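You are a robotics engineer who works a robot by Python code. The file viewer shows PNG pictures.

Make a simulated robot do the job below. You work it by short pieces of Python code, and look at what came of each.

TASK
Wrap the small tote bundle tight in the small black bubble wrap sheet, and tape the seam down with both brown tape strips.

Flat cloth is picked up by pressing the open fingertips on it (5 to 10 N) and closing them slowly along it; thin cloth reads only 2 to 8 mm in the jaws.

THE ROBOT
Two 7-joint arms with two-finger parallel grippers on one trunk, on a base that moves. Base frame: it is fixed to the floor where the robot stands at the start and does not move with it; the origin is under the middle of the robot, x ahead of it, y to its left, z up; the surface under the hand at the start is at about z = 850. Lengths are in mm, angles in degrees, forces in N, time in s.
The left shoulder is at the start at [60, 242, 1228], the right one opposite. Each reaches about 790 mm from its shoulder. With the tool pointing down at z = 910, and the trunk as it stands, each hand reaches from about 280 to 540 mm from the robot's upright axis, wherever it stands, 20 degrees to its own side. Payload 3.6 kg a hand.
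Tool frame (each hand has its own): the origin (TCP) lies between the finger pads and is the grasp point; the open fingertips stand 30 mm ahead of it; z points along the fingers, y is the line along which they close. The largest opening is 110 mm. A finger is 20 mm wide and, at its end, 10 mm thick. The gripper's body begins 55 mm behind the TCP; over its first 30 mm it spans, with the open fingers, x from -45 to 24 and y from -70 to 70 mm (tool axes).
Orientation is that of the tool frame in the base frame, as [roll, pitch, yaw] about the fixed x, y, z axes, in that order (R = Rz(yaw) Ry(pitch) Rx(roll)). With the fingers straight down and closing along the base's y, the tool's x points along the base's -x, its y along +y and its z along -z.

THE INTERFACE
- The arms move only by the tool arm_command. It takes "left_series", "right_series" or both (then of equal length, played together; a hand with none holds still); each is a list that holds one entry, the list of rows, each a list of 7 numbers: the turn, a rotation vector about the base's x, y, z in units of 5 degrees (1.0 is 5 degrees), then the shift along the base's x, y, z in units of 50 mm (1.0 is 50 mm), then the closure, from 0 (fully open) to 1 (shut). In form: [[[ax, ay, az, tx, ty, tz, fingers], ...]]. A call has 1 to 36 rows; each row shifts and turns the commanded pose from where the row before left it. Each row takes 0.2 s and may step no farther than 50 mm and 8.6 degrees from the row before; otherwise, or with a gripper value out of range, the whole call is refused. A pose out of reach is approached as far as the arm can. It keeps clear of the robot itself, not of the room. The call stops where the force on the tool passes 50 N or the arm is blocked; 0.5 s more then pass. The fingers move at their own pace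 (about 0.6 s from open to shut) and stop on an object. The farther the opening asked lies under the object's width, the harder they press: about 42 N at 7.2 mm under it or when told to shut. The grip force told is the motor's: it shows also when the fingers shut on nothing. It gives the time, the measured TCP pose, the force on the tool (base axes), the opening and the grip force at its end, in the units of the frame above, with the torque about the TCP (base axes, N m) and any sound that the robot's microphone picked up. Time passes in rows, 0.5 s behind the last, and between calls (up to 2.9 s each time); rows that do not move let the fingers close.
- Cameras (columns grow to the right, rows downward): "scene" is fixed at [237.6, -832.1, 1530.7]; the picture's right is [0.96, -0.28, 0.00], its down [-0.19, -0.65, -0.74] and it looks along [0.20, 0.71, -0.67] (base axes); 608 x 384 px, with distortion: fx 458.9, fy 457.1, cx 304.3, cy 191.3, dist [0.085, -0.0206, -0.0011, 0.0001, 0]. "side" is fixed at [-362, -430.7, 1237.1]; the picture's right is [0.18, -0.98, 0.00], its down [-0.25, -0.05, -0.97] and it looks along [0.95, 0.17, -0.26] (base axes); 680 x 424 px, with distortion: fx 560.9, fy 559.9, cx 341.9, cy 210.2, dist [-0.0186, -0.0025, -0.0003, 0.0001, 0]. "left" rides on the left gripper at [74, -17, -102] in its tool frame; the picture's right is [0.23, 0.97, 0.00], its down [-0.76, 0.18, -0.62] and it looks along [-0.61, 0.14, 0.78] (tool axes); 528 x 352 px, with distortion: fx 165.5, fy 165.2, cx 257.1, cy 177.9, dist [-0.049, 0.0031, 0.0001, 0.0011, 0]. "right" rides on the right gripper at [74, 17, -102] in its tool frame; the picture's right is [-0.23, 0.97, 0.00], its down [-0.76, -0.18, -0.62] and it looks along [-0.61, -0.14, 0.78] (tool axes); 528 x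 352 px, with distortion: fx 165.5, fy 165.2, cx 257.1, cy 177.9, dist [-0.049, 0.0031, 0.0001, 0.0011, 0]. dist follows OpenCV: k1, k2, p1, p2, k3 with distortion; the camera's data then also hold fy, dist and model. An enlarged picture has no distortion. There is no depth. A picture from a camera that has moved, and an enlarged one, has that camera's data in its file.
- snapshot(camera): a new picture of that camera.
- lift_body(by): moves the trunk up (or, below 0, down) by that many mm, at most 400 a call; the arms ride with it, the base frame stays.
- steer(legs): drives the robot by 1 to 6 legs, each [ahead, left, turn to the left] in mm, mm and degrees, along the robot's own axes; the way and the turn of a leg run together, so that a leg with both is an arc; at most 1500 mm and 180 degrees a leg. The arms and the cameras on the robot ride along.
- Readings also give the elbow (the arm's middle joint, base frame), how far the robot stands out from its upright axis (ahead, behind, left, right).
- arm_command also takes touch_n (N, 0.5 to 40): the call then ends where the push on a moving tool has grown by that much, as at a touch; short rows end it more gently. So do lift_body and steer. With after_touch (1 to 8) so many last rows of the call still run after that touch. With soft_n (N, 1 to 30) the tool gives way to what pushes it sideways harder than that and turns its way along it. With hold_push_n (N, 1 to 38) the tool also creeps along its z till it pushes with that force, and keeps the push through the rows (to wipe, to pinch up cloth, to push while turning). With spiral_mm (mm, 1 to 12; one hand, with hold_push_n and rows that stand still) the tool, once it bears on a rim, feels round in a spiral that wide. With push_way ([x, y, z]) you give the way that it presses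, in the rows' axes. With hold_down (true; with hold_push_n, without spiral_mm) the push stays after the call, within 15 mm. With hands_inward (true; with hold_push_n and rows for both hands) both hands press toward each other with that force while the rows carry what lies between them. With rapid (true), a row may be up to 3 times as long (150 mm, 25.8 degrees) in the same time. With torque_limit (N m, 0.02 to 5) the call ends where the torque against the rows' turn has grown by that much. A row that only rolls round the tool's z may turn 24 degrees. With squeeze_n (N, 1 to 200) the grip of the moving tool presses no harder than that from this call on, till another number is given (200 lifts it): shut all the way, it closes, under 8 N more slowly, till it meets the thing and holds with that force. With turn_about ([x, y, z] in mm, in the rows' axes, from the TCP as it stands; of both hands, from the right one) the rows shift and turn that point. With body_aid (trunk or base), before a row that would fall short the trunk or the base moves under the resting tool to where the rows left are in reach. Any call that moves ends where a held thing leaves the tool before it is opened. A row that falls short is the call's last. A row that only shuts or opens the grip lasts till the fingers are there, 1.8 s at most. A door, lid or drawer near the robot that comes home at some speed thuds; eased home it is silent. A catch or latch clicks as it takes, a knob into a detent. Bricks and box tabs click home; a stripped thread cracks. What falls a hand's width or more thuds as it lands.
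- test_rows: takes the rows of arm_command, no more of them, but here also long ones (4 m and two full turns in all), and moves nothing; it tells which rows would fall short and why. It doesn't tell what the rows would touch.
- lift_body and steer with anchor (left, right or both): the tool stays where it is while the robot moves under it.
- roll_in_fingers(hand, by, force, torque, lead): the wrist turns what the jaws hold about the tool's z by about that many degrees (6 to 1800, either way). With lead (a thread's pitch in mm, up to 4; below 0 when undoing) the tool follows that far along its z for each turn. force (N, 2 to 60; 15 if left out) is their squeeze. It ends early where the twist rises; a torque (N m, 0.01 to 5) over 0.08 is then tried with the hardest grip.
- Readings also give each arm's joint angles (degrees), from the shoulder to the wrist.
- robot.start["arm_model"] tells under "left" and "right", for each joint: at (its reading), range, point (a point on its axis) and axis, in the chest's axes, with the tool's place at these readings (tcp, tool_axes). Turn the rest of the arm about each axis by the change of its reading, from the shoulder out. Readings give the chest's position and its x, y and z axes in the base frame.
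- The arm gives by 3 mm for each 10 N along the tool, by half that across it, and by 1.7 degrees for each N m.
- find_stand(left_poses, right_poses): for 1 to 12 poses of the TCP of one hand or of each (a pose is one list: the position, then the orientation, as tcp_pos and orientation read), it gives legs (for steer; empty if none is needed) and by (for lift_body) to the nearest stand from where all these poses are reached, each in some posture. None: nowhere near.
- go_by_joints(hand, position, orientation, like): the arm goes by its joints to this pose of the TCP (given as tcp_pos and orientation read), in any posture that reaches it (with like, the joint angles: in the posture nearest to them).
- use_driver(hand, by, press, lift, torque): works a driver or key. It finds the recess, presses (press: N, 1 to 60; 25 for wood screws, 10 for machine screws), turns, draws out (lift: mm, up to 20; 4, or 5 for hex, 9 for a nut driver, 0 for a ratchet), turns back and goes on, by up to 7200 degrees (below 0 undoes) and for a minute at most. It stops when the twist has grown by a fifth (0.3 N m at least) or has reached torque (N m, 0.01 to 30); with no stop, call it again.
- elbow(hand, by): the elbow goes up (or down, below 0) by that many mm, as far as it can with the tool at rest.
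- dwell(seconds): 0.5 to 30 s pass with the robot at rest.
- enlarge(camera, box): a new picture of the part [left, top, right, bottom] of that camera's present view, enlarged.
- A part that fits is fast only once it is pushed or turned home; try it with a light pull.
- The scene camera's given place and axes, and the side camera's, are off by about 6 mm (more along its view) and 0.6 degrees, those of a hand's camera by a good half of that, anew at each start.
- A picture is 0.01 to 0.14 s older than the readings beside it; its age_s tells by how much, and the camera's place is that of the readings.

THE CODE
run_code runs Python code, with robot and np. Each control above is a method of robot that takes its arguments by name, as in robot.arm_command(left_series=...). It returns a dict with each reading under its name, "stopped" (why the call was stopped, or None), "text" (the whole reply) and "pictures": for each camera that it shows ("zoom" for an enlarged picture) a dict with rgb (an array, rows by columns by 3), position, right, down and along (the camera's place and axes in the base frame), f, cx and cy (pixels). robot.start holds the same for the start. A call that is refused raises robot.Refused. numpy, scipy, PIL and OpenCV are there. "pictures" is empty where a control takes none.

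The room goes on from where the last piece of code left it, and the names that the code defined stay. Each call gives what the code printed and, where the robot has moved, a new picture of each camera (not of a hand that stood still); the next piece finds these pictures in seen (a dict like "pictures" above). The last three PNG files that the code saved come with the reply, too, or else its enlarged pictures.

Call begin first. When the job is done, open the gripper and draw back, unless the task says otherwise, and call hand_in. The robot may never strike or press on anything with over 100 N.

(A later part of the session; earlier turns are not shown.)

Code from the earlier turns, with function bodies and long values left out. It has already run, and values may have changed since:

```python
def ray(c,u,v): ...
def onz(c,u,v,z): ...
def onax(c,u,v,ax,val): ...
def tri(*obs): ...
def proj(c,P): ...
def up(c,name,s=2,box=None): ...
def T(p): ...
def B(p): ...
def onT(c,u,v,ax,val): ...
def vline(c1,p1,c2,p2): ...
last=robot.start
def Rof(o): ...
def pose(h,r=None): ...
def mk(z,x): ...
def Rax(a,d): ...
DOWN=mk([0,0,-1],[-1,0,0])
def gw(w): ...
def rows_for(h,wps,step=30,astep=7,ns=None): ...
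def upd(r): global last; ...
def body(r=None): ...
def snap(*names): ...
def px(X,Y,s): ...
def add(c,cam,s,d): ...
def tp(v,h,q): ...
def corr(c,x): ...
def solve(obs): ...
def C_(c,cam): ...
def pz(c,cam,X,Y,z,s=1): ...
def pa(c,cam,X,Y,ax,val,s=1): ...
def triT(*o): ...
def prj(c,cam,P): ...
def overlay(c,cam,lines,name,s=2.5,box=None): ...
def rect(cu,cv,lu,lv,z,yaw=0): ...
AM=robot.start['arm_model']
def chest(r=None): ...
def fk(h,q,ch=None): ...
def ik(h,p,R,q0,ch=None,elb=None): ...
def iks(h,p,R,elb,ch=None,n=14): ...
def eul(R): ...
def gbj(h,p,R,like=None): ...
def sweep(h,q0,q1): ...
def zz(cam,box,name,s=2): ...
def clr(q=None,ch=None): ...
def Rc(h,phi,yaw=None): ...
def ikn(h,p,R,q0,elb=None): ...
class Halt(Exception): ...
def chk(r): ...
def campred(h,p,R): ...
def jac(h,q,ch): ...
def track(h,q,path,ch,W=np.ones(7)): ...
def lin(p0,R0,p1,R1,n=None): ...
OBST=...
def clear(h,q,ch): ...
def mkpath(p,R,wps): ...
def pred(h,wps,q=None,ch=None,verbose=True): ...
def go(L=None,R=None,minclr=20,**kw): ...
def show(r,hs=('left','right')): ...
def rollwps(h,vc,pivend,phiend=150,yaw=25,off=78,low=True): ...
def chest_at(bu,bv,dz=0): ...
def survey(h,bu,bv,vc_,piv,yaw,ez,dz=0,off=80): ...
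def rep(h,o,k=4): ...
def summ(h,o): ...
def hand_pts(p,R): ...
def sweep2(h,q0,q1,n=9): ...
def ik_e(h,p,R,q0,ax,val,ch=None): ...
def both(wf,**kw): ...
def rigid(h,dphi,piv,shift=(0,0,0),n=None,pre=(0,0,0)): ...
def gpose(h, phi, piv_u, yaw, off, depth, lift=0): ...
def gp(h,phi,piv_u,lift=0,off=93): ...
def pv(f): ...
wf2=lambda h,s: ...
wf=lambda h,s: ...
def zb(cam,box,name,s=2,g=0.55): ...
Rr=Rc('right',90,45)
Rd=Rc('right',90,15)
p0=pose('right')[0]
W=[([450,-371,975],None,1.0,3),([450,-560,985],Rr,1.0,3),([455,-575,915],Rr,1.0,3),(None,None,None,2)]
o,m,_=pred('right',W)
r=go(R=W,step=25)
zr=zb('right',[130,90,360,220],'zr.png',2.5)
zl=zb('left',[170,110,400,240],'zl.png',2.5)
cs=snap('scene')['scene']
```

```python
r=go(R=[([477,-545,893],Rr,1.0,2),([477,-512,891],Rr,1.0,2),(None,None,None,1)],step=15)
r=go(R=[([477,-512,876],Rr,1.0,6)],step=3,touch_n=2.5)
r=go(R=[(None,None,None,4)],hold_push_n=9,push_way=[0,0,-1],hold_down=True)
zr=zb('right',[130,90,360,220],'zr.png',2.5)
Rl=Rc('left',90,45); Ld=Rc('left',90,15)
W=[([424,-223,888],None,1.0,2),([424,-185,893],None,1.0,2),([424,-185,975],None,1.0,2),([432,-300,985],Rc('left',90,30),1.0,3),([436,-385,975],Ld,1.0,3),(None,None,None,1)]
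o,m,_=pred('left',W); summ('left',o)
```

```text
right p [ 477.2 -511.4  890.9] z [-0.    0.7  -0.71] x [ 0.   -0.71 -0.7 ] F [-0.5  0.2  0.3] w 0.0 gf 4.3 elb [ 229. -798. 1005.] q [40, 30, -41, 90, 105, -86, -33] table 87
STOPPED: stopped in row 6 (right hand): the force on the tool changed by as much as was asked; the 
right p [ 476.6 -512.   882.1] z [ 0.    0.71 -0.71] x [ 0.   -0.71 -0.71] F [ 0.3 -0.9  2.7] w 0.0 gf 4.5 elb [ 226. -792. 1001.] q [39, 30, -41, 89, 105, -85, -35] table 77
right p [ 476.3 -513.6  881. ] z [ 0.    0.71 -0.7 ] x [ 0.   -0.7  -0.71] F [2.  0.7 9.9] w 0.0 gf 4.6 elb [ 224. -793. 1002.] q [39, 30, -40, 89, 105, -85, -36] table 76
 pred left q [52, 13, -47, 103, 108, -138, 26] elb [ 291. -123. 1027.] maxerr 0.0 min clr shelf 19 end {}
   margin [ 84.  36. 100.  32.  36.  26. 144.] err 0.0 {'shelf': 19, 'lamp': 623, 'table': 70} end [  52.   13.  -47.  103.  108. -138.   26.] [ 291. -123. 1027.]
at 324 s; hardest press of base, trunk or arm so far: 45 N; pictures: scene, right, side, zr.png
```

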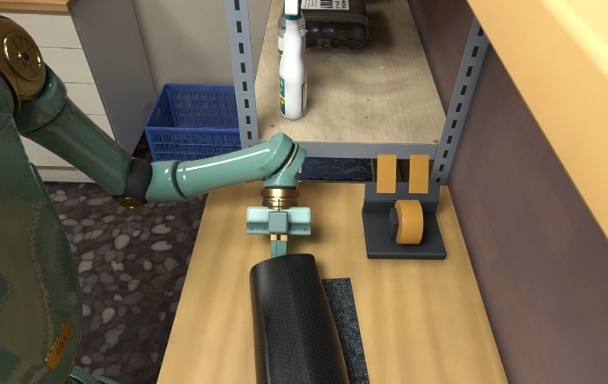

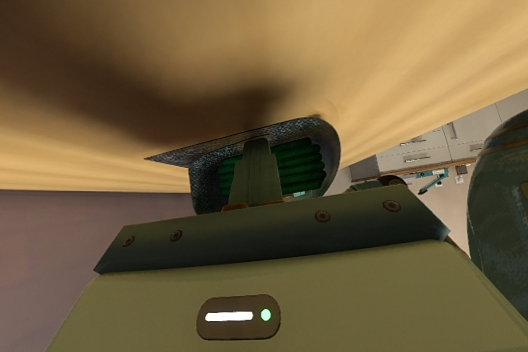

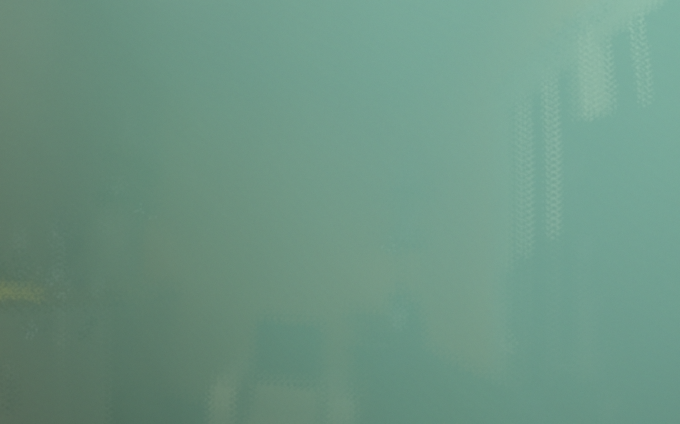

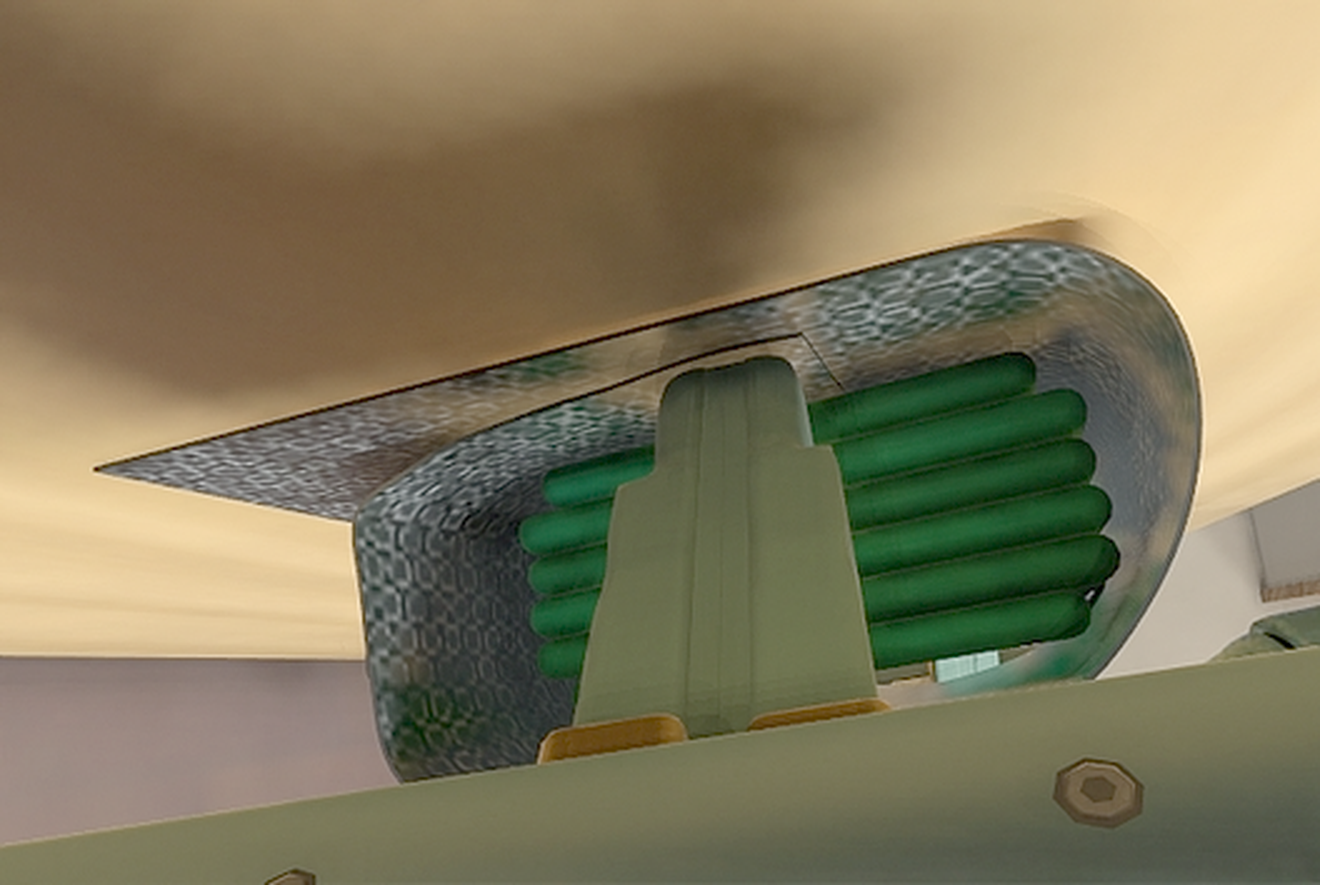

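```python
W=[([424,-223,888],None,1.0,2),([424,-193,892],Rc('left',90,40),1.0,2),([424,-196,930],Rc('left',90,25),1.0,2),([426,-215,972],Rc('left',90,18),1.0,2),([436,-385,975],Ld,1.0,3),(None,None,None,1)]
o,m,_=pred('left',W); summ('left',o)
print([round(clear('left',x[0],chest())['shelf']) for x in o])
if m>=30:
    r=go(L=W,step=22)
    cs=snap('scene')['scene']; up(cs,'s.png',2)
    cl=snap('left')['left']; up(cl,'l.png',2)
```

```text
pred left q [51, 12, -46, 103, 108, -140, 27] elb [ 288. -127. 1023.] maxerr 0.0 min clr shelf 45 end {}
   margin [ 84.  35. 101.  30.  45.  24. 145.] err 0.0 {'shelf': 45, 'lamp': 623, 'table': 70} end [  51.   12.  -46.  103.  108. -140.   27.] [ 288. -127. 1023.]
[68, 49, 54, 54, 52, 45, 52, 56, 60, 65, 73, 85, 99, 115, 115]
left p [ 434.  -385.1  973.7] z [-0.01 -0.25 -0.97] x [-0.    0.97 -0.25] F [ 0.1 -0.2  0.2] w 0.0 gf 1.6 elb [ 290. -126. 1024.] q [52, 12, -46, 103, 108, -140, 27] shelf 114
at 328 s; hardest press of base, trunk or arm so far: 45 N; pictures: scene, left, side, s.png, l.png
```

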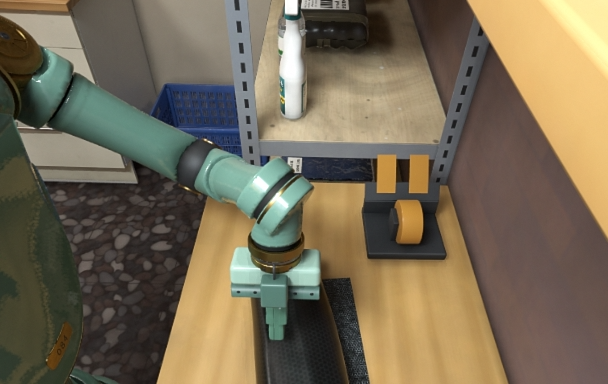

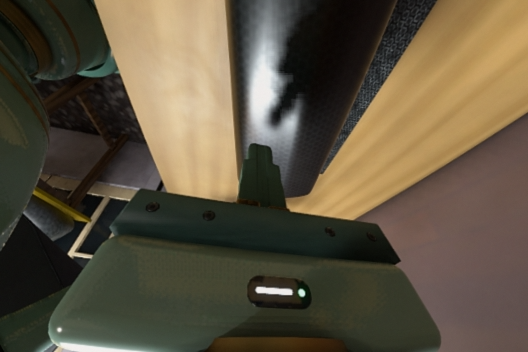

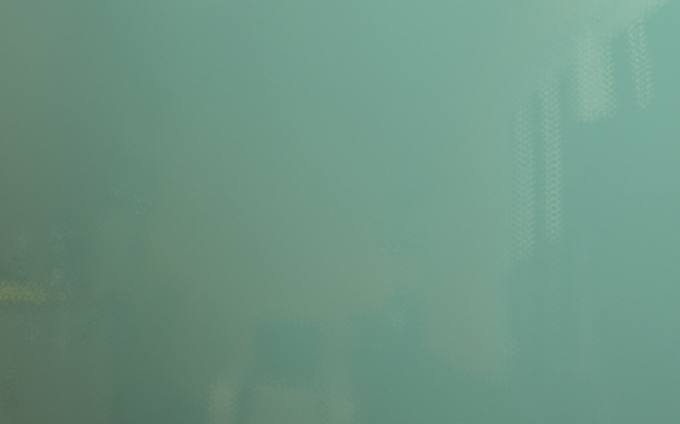

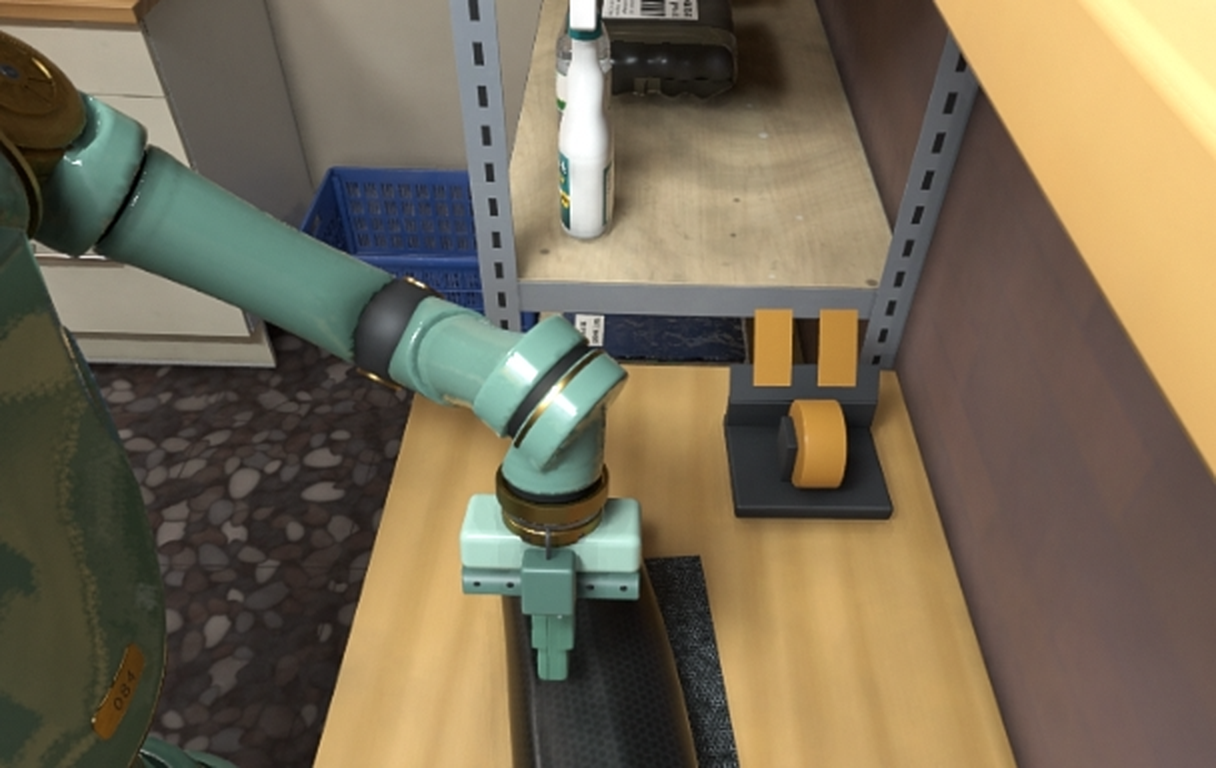

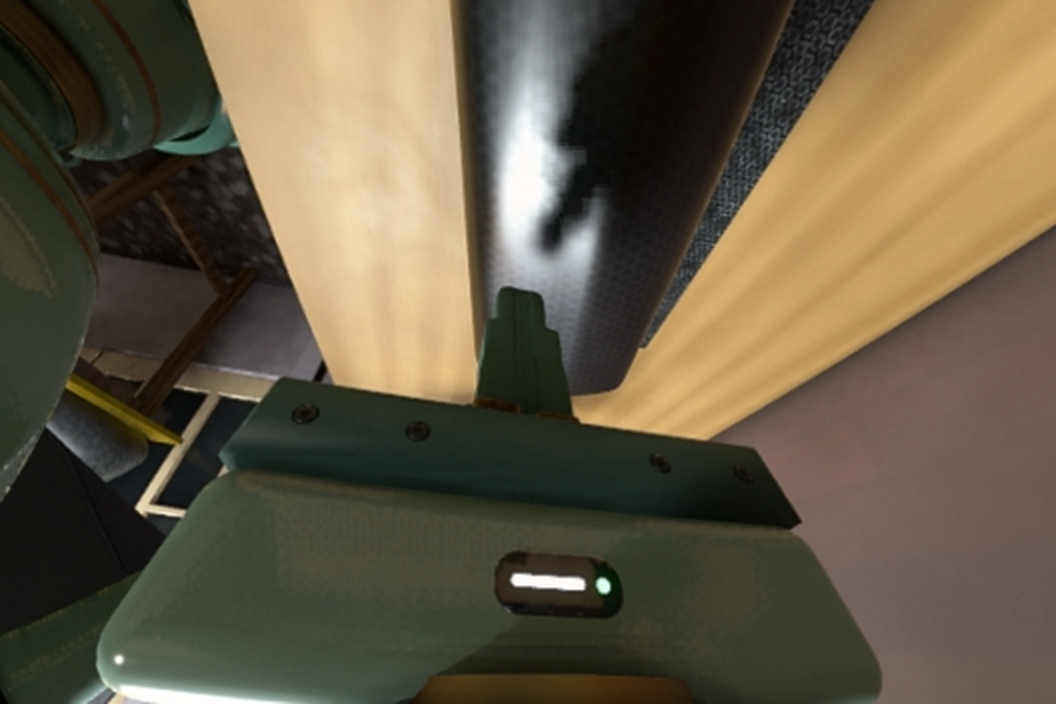

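```python
r=go(L=[([432,-385,952],Ld,1.0,2)],step=20)
r=go(L=[([432,-385,928],Ld,1.0,8)],step=3,touch_n=2)
p0=pose('left')[0]
r=go(L=[(None,None,None,1),(p0+[35,0,0],Ld,1.0,10),(None,None,None,1)],step=3,hold_push_n=2.5,push_way=[0,0,-1])
show(r)
zr=zb('right',[130,90,360,220],'zr.png',2.5)
cs=snap('scene')['scene']; up(cs,'s.png',2)
```

```text
left p [ 433.1 -385.3  951.6] z [ 0.   -0.26 -0.97] x [ 0.    0.97 -0.26] F [ 0.3 -0.1  0.1] w 0.0 gf 1.7 elb [ 273. -129. 1008.] q [47, 12, -45, 103, 102, -138, 22] table 107
STOPPED: stopped in row 7 (left hand): the force on the tool changed by as much as was asked; the c
left p [ 432.5 -384.8  934.9] z [ 0.   -0.26 -0.97] x [ 0.    0.97 -0.26] F [-0.2 -0.3  1.1] w 0.0 gf 1.2 elb [ 263. -135.  995.] q [44, 10, -44, 102, 98, -137, 19] table 96
left p [ 468.  -383.6  936. ] z [-0.   -0.26 -0.97] x [ 0.    0.97 -0.26] F [-0.4  0.1  2.7] w 0.0 gf 0.9 elb [ 278. -146. 1007.] q [47, 8, -41, 93, 96, -135, 12] table 107
left p [ 468.  -383.6  936. ] z [-0.   -0.26 -0.97] x [ 0.    0.97 -0.26] F [-0.4  0.1  2.7] w 0.0 gf 0.9 elb [ 278. -146. 1007.] q [47, 8, -41, 93, 96, -135, 12] table 107
right p [ 476.4 -513.6  881. ] z [ 0.01  0.71 -0.7 ] x [ 0.   -0.7  -0.71] F [ 1.4 -0.2 11.1] w 0.0 gf 4.4 elb [ 226. -794. 1002.] q [39, 30, -40, 89, 105, -85, -36] table 76
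at 334 s; hardest press of base, trunk or arm so far: 45 N; pictures: scene, left, side, zr.png, s.png
```

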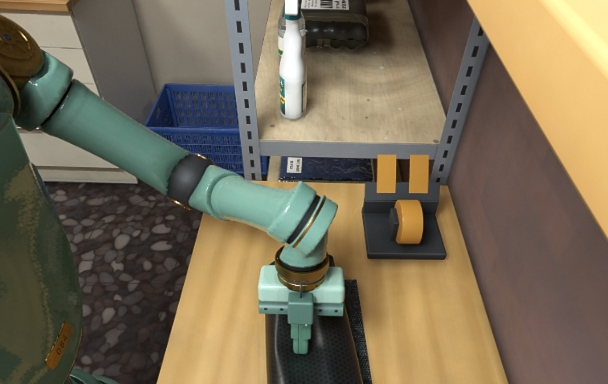

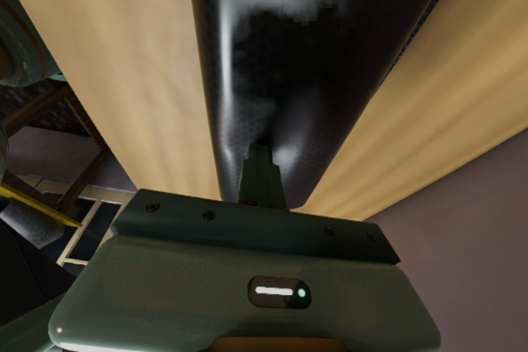

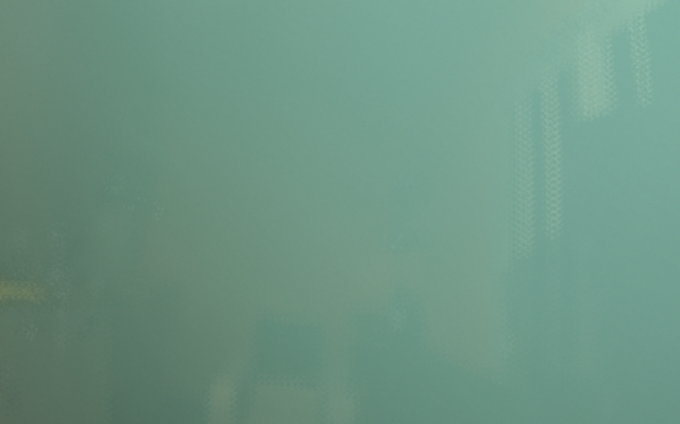

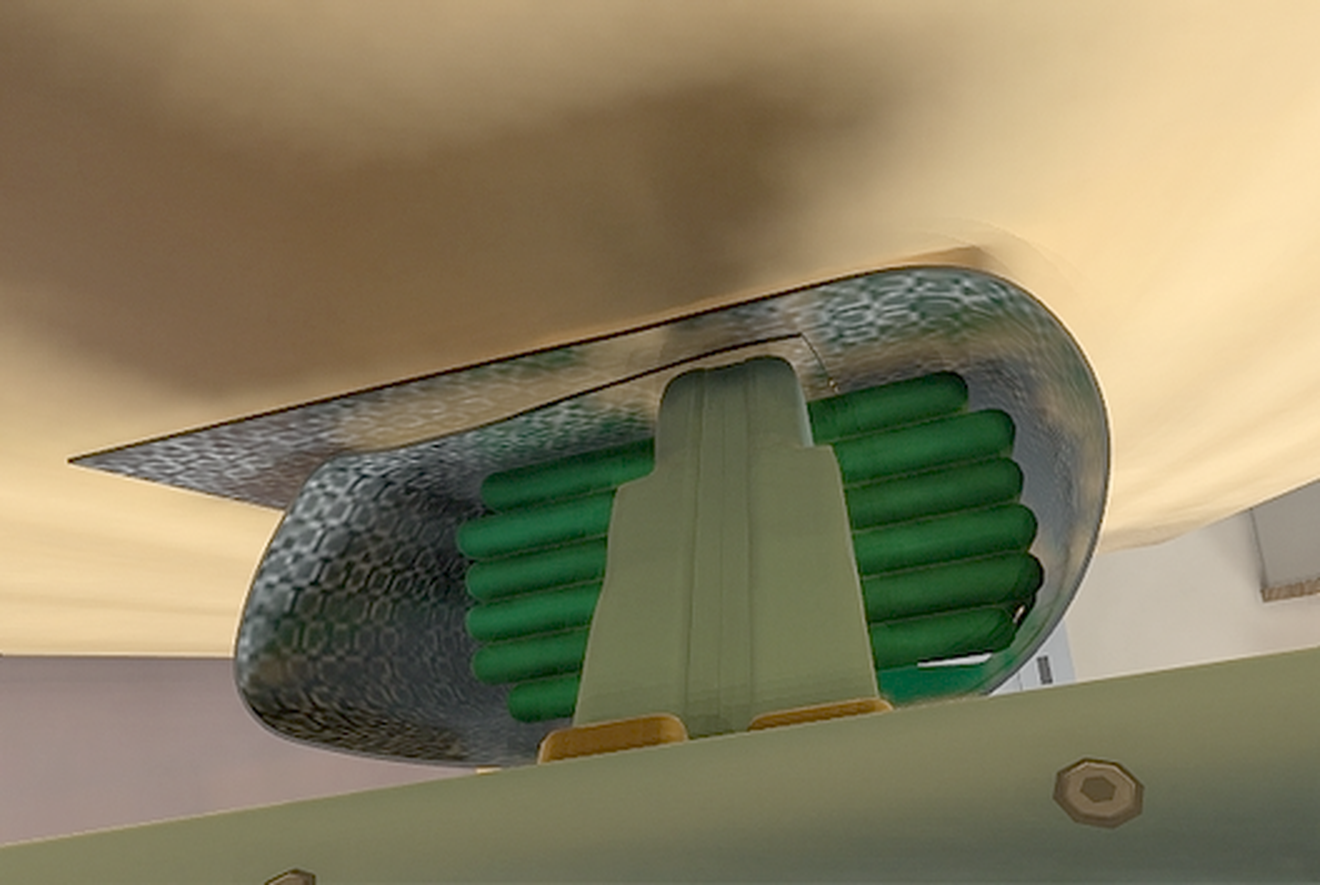

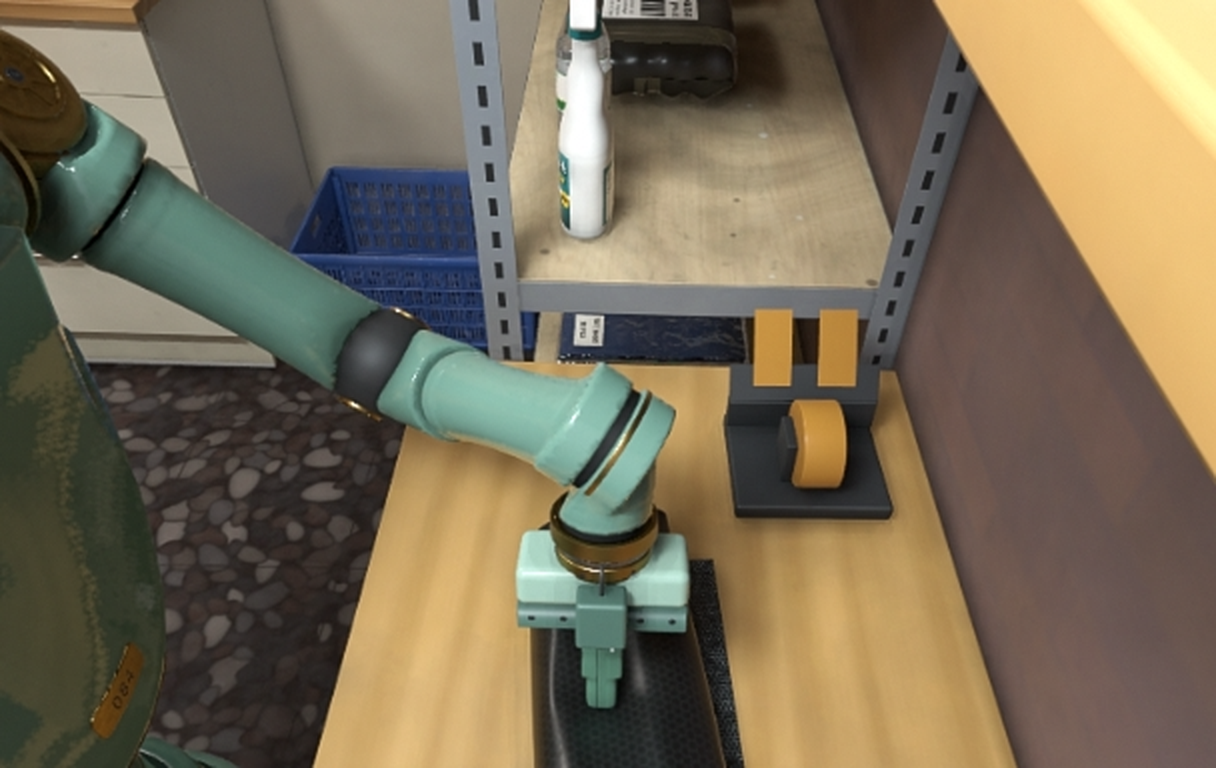

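```python
p0=pose('left')[0]
r=go(L=[(None,None,None,1),(p0+[25,0,0],Ld,1.0,8),(None,None,None,1)],step=3,hold_push_n=2.5,push_way=[0,0,-1])
show(r)
zr=zb('right',[130,90,360,220],'zr.png',2.5)
cs=snap('scene')['scene']; up(cs,'s.png',2)
```

```text
left p [ 493.7 -383.9  935.4] z [ 0.   -0.27 -0.96] x [-0.    0.96 -0.27] F [-1.2  0.8  3.3] w 0.0 gf 1.0 elb [ 286. -161. 1016.] q [50, 6, -39, 86, 93, -132, 6] table 116
left p [ 493.7 -383.9  935.4] z [ 0.   -0.27 -0.96] x [-0.    0.96 -0.27] F [-1.2  0.8  3.3] w 0.0 gf 1.0 elb [ 286. -161. 1016.] q [50, 6, -39, 86, 93, -132, 6] table 116
right p [ 476.3 -513.7  881. ] z [ 0.01  0.71 -0.7 ] x [ 0.   -0.7  -0.71] F [ 0.2 -0.2  8.8] w 0.0 gf 5.0 elb [ 226. -794. 1002.] q [39, 30, -40, 89, 105, -85, -36] table 76
at 337 s; hardest press of base, trunk or arm so far: 45 N; pictures: scene, left, side, zr.png, s.png
```

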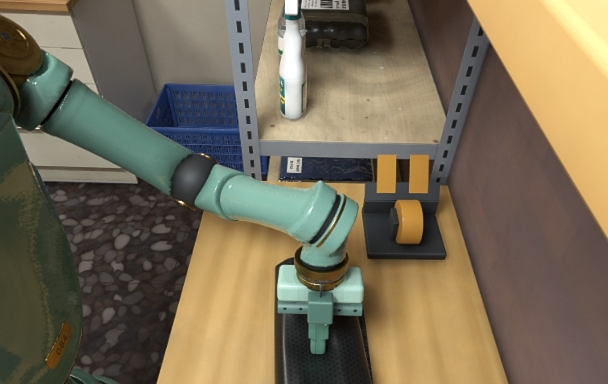

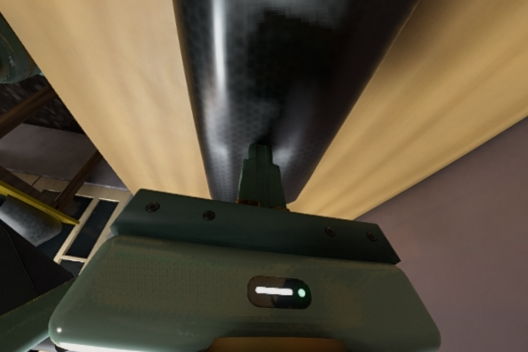

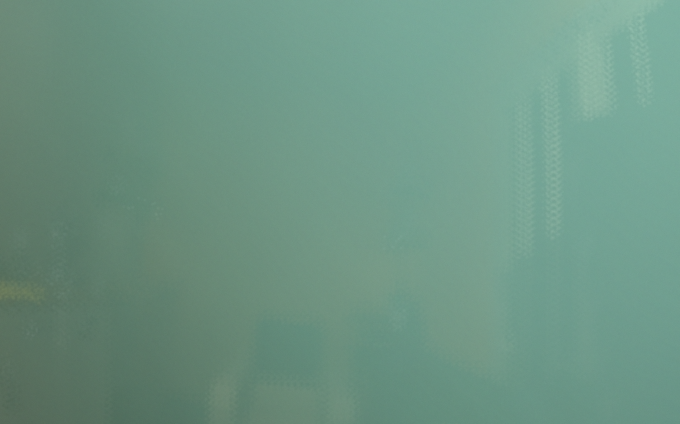

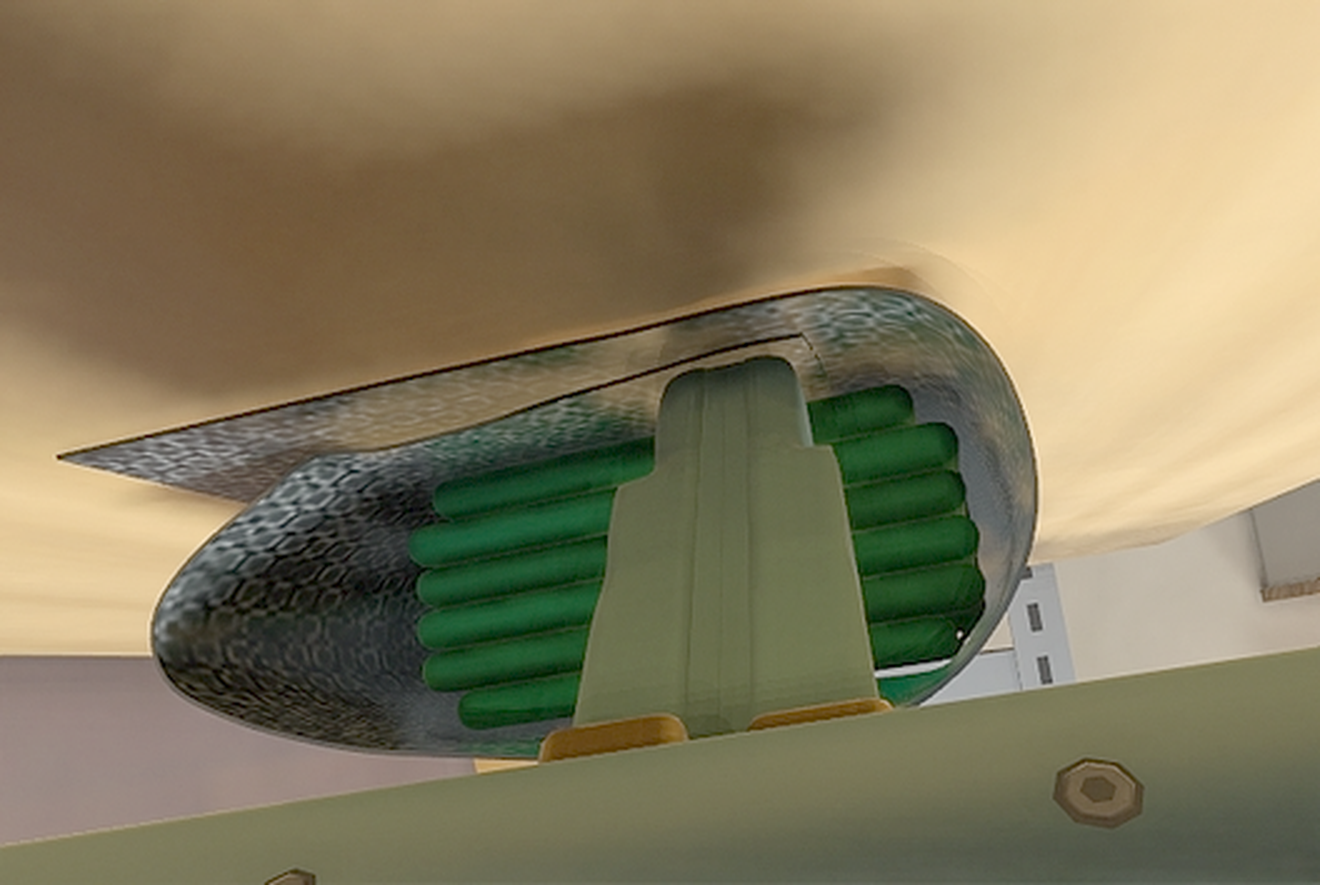

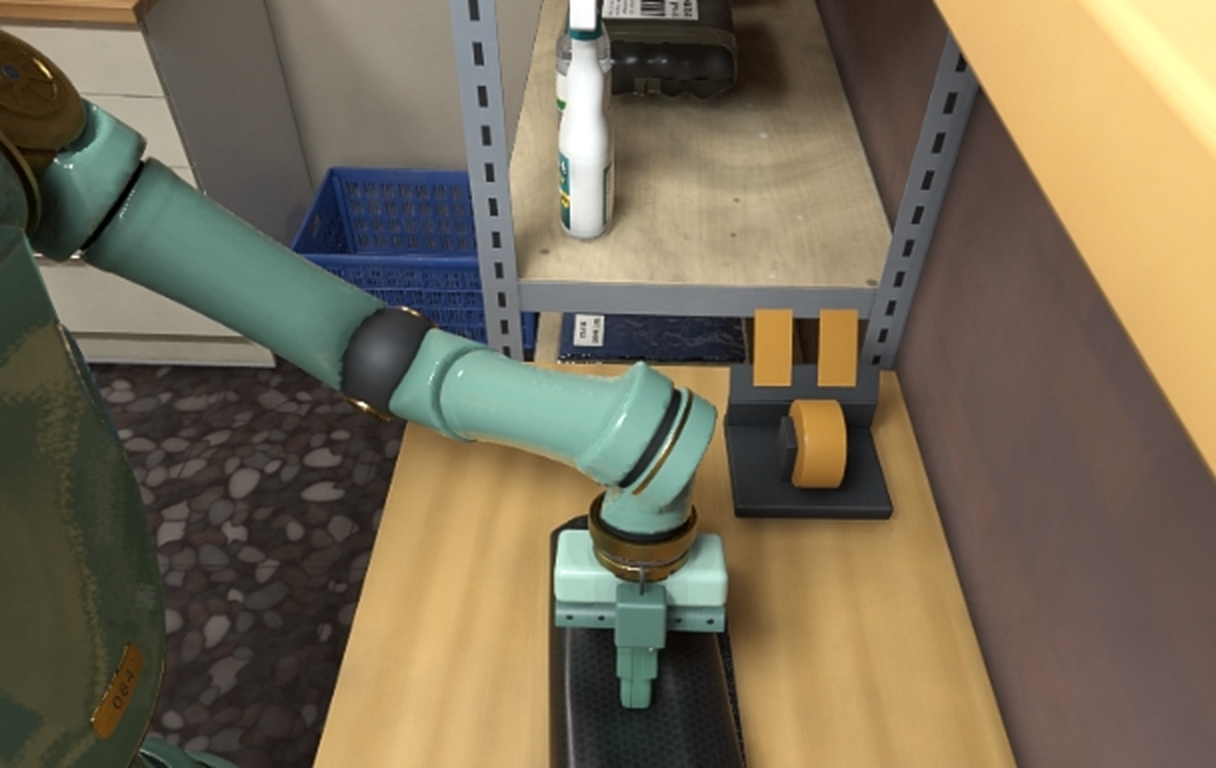

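```python
print('R inner tip',pz(zr,'right',802,335,856,2.5),'outer corner',pz(zr,'right',58,457,852,2.5))
print('R bundle bottom corners', pz(zr,'right',433,495,858,2.5), pz(zr,'right',914,390,856,2.5))
W=[([494,-384,980],None,1.0,4),([480,-215,985],Rc('left',90,18),1.0,2),([470,-185,945],Rc('left',90,25),1.0,2),([470,-180,905],Rc('left',90,35),1.0,2),(None,None,None,1)]
o,m,_=pred('left',W); summ('left',o)
print([round(clear('left',x[0],chest())['shelf']) for x in o])
if m>=30:
    r=go(L=W,step=22)
    cs=snap('scene')['scene']; up(cs,'s.png',2)
    zl=zb('left',[160,80,400,220],'zl.png',2.5)
    zr=zb('right',[130,90,360,220],'zr.png',2.5)
```

```text
R inner tip [ 462.3 -508.   856. ] outer corner [ 579.7 -506.9  852. ]
R bundle bottom corners [ 537.9 -466.7  858. ] [ 445.3 -471.2  856. ]
 pred left q [30, 23, -6, 92, 110, -132, -23] elb [194. -53. 975.] maxerr 0.0 min clr shelf 39 end {'shelf': 44, 'table': 88}
   margin [ 96.  29. 106.  44.  45.  24. 149.] err 0.0 {'shelf': 39, 'lamp': 647, 'table': 88} end [  30.   23.   -6.   92.  110. -132.  -23.] [194. -53. 975.]
[143, 138, 121, 104, 89, 76, 64, 55, 48, 39, 42, 41, 45, 44, 44]
left p [ 469.2 -179.5  905.5] z [-0.   -0.57 -0.82] x [ 0.01  0.82 -0.57] F [-0.4 -0.1 -0.3] w 0.0 gf 0.9 elb [194. -48. 974.] q [29, 24, -7, 93, 110, -131, -23] shelf 43
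at 341 s; hardest press of base, trunk or arm so far: 45 N; pictures: scene, left, side, s.png, zl.png, zr.png
```

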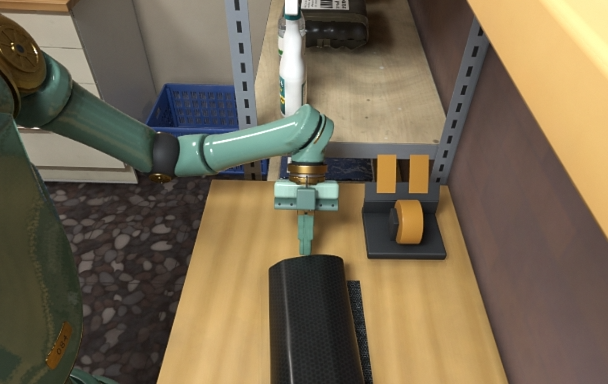

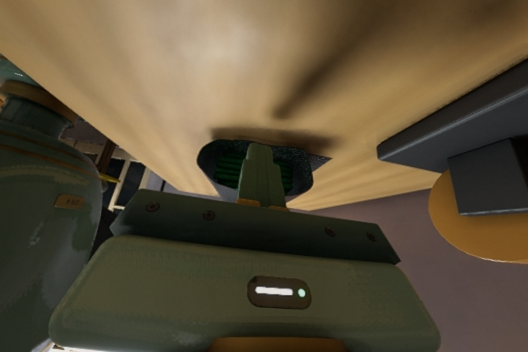

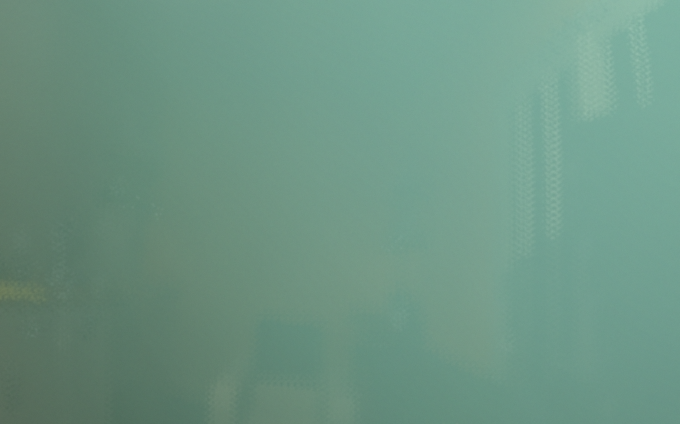

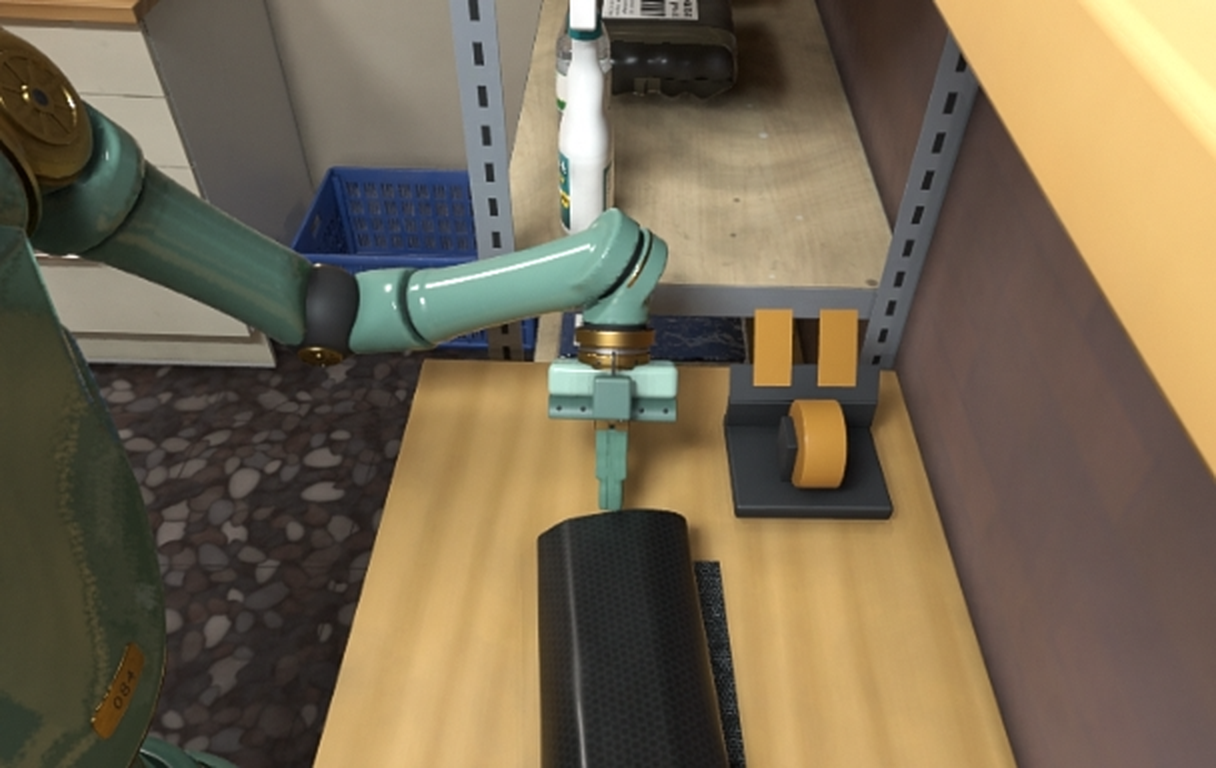

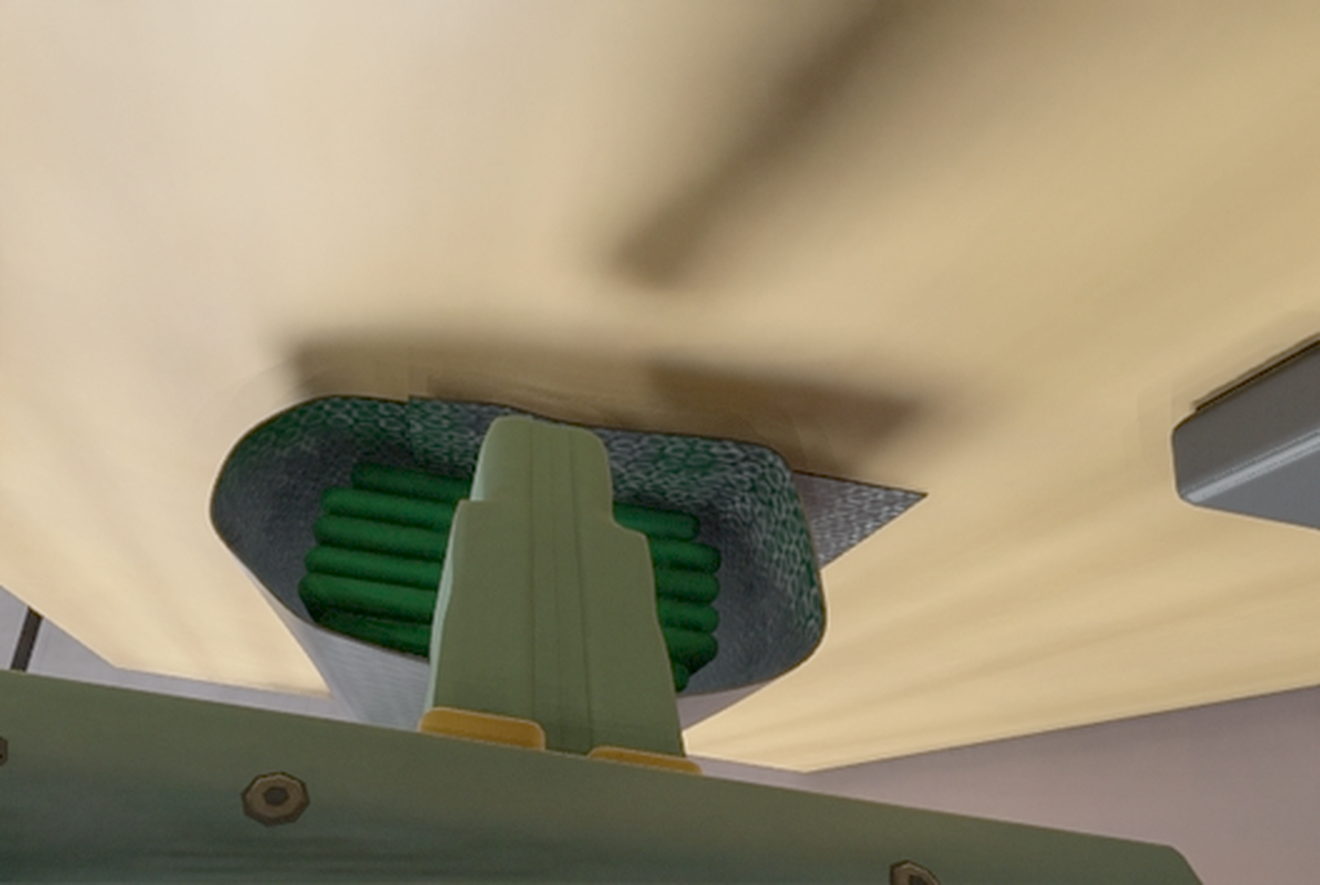

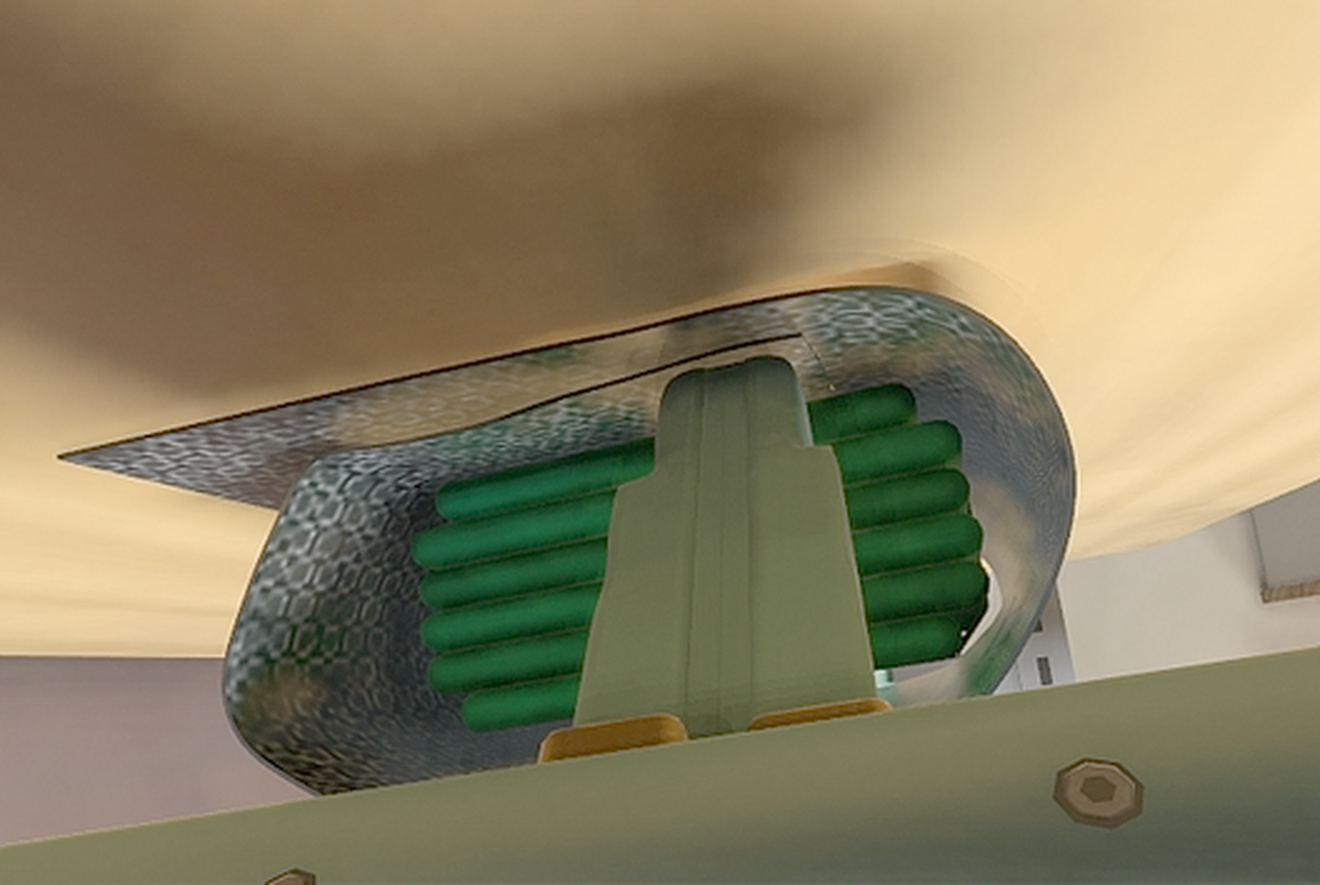

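```python
print('L bundle bottom corners', pz(zl,'left',350,466,856,2.5), pz(zl,'left',699,517,858,2.5),'tip',pz(zl,'left',409,395,856,2.5),'corner',pz(zl,'left',927,494,852,2.5))
for p in [(212,505),(300,615),(430,660),(690,693),(810,655),(826,610),(790,460),(750,440),(330,396)]:
    print(p, pa(zl,'left',*p,1,-225,2.5).round(0))
print('scene flap edge',pz(cs,'scene',719,562,852,2), pz(cs,'scene',746,766,852,2))
print('R')
for p in [(315,460),(225,690),(320,793),(1075,490),(995,690),(870,288)]:
    print(p, pa(zr,'right',*p,1,-503,2.5).round(0))
print(last['robot x, y, heading'], T([*last['robot x, y, heading'][:2],0]))
```

```text
L bundle bottom corners [ 430.  -262.4  856. ] [ 517.8 -248.3  858. ] tip [ 443.  -219.9  856. ] corner [ 564.5 -224.5  852. ]
(212, 505) [ 409. -225.  886.]
(300, 615) [ 430. -225.  905.]
(430, 660) [ 456. -225.  910.]
(690, 693) [ 511. -225.  908.]
(810, 655) [ 537. -225.  895.]
(826, 610) [ 540. -225.  885.]
(790, 460) [ 530. -225.  850.]
(750, 440) [ 520. -225.  847.]
(330, 396) [ 427. -225.  857.]
scene flap edge [ 566.1 -230.8  852. ] [ 575.6 -412.2  852. ]
R
(315, 460) [ 539. -503.  859.]
(225, 690) [ 557. -503.  892.]
(320, 793) [ 543. -503.  909.]
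(1075, 490) [ 430. -503.  883.]
(995, 690) [ 444. -503.  908.]
(870, 288) [ 452. -503.  849.]
[-130.1, -394.9, -17.0] [  -4.6 -415.8    0. ]
at 341 s; hardest press of base, trunk or arm so far: 45 N; pictures: none, as the robot has not moved
```

```python
import inspect
print(OBST)
print(AM['left']['range'], chest())
def Rpick(al): return Rax('v',-al)@DOWN
print(Rpick(20)[:,2], DOWN[:,0], Rc('left',90,20)[:,2], (Rax('z',-90)@Rpick(20)).round(2), Rc('left',90,20).round(2))
```

```text
{'shelf': ([328, 33, 0], [790, 1000, 2000]), 'lamp': ([-400, -1500, 1080], [200, -980, 2000]), 'table': ([254, -700, 820], [780, 32, 850]), 'board': ([515, -710, 1420], [790, 40, 1520]), 'wall': ([780, -2000, 0], [900, 2000, 3000])}
[[-66.0, 170.0], [-23.0, 147.0], [-147.0, 147.0], [2.0, 144.0], [-164.0, 164.0], [-164.0, 164.0], [-172.0, 172.0]] (array([  35.6, -415.6, 1229.7]), array([[ 1. , -0. ,  0.1],
       [ 0. ,  1. ,  0. ],
       [-0.1, -0. ,  1. ]]))
[ 0.3  0.  -0.9] [-1.  0.  0.] [ 0.  -0.3 -0.9] [[-0.   1.   0. ]
 [ 0.9  0.  -0.3]
 [-0.3  0.  -0.9]] [[ 0.   1.   0. ]
 [ 0.9  0.  -0.3]
 [-0.3  0.  -0.9]]
at 341 s; hardest press of base, trunk or arm so far: 45 N; pictures: none, as the robot has not moved
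```

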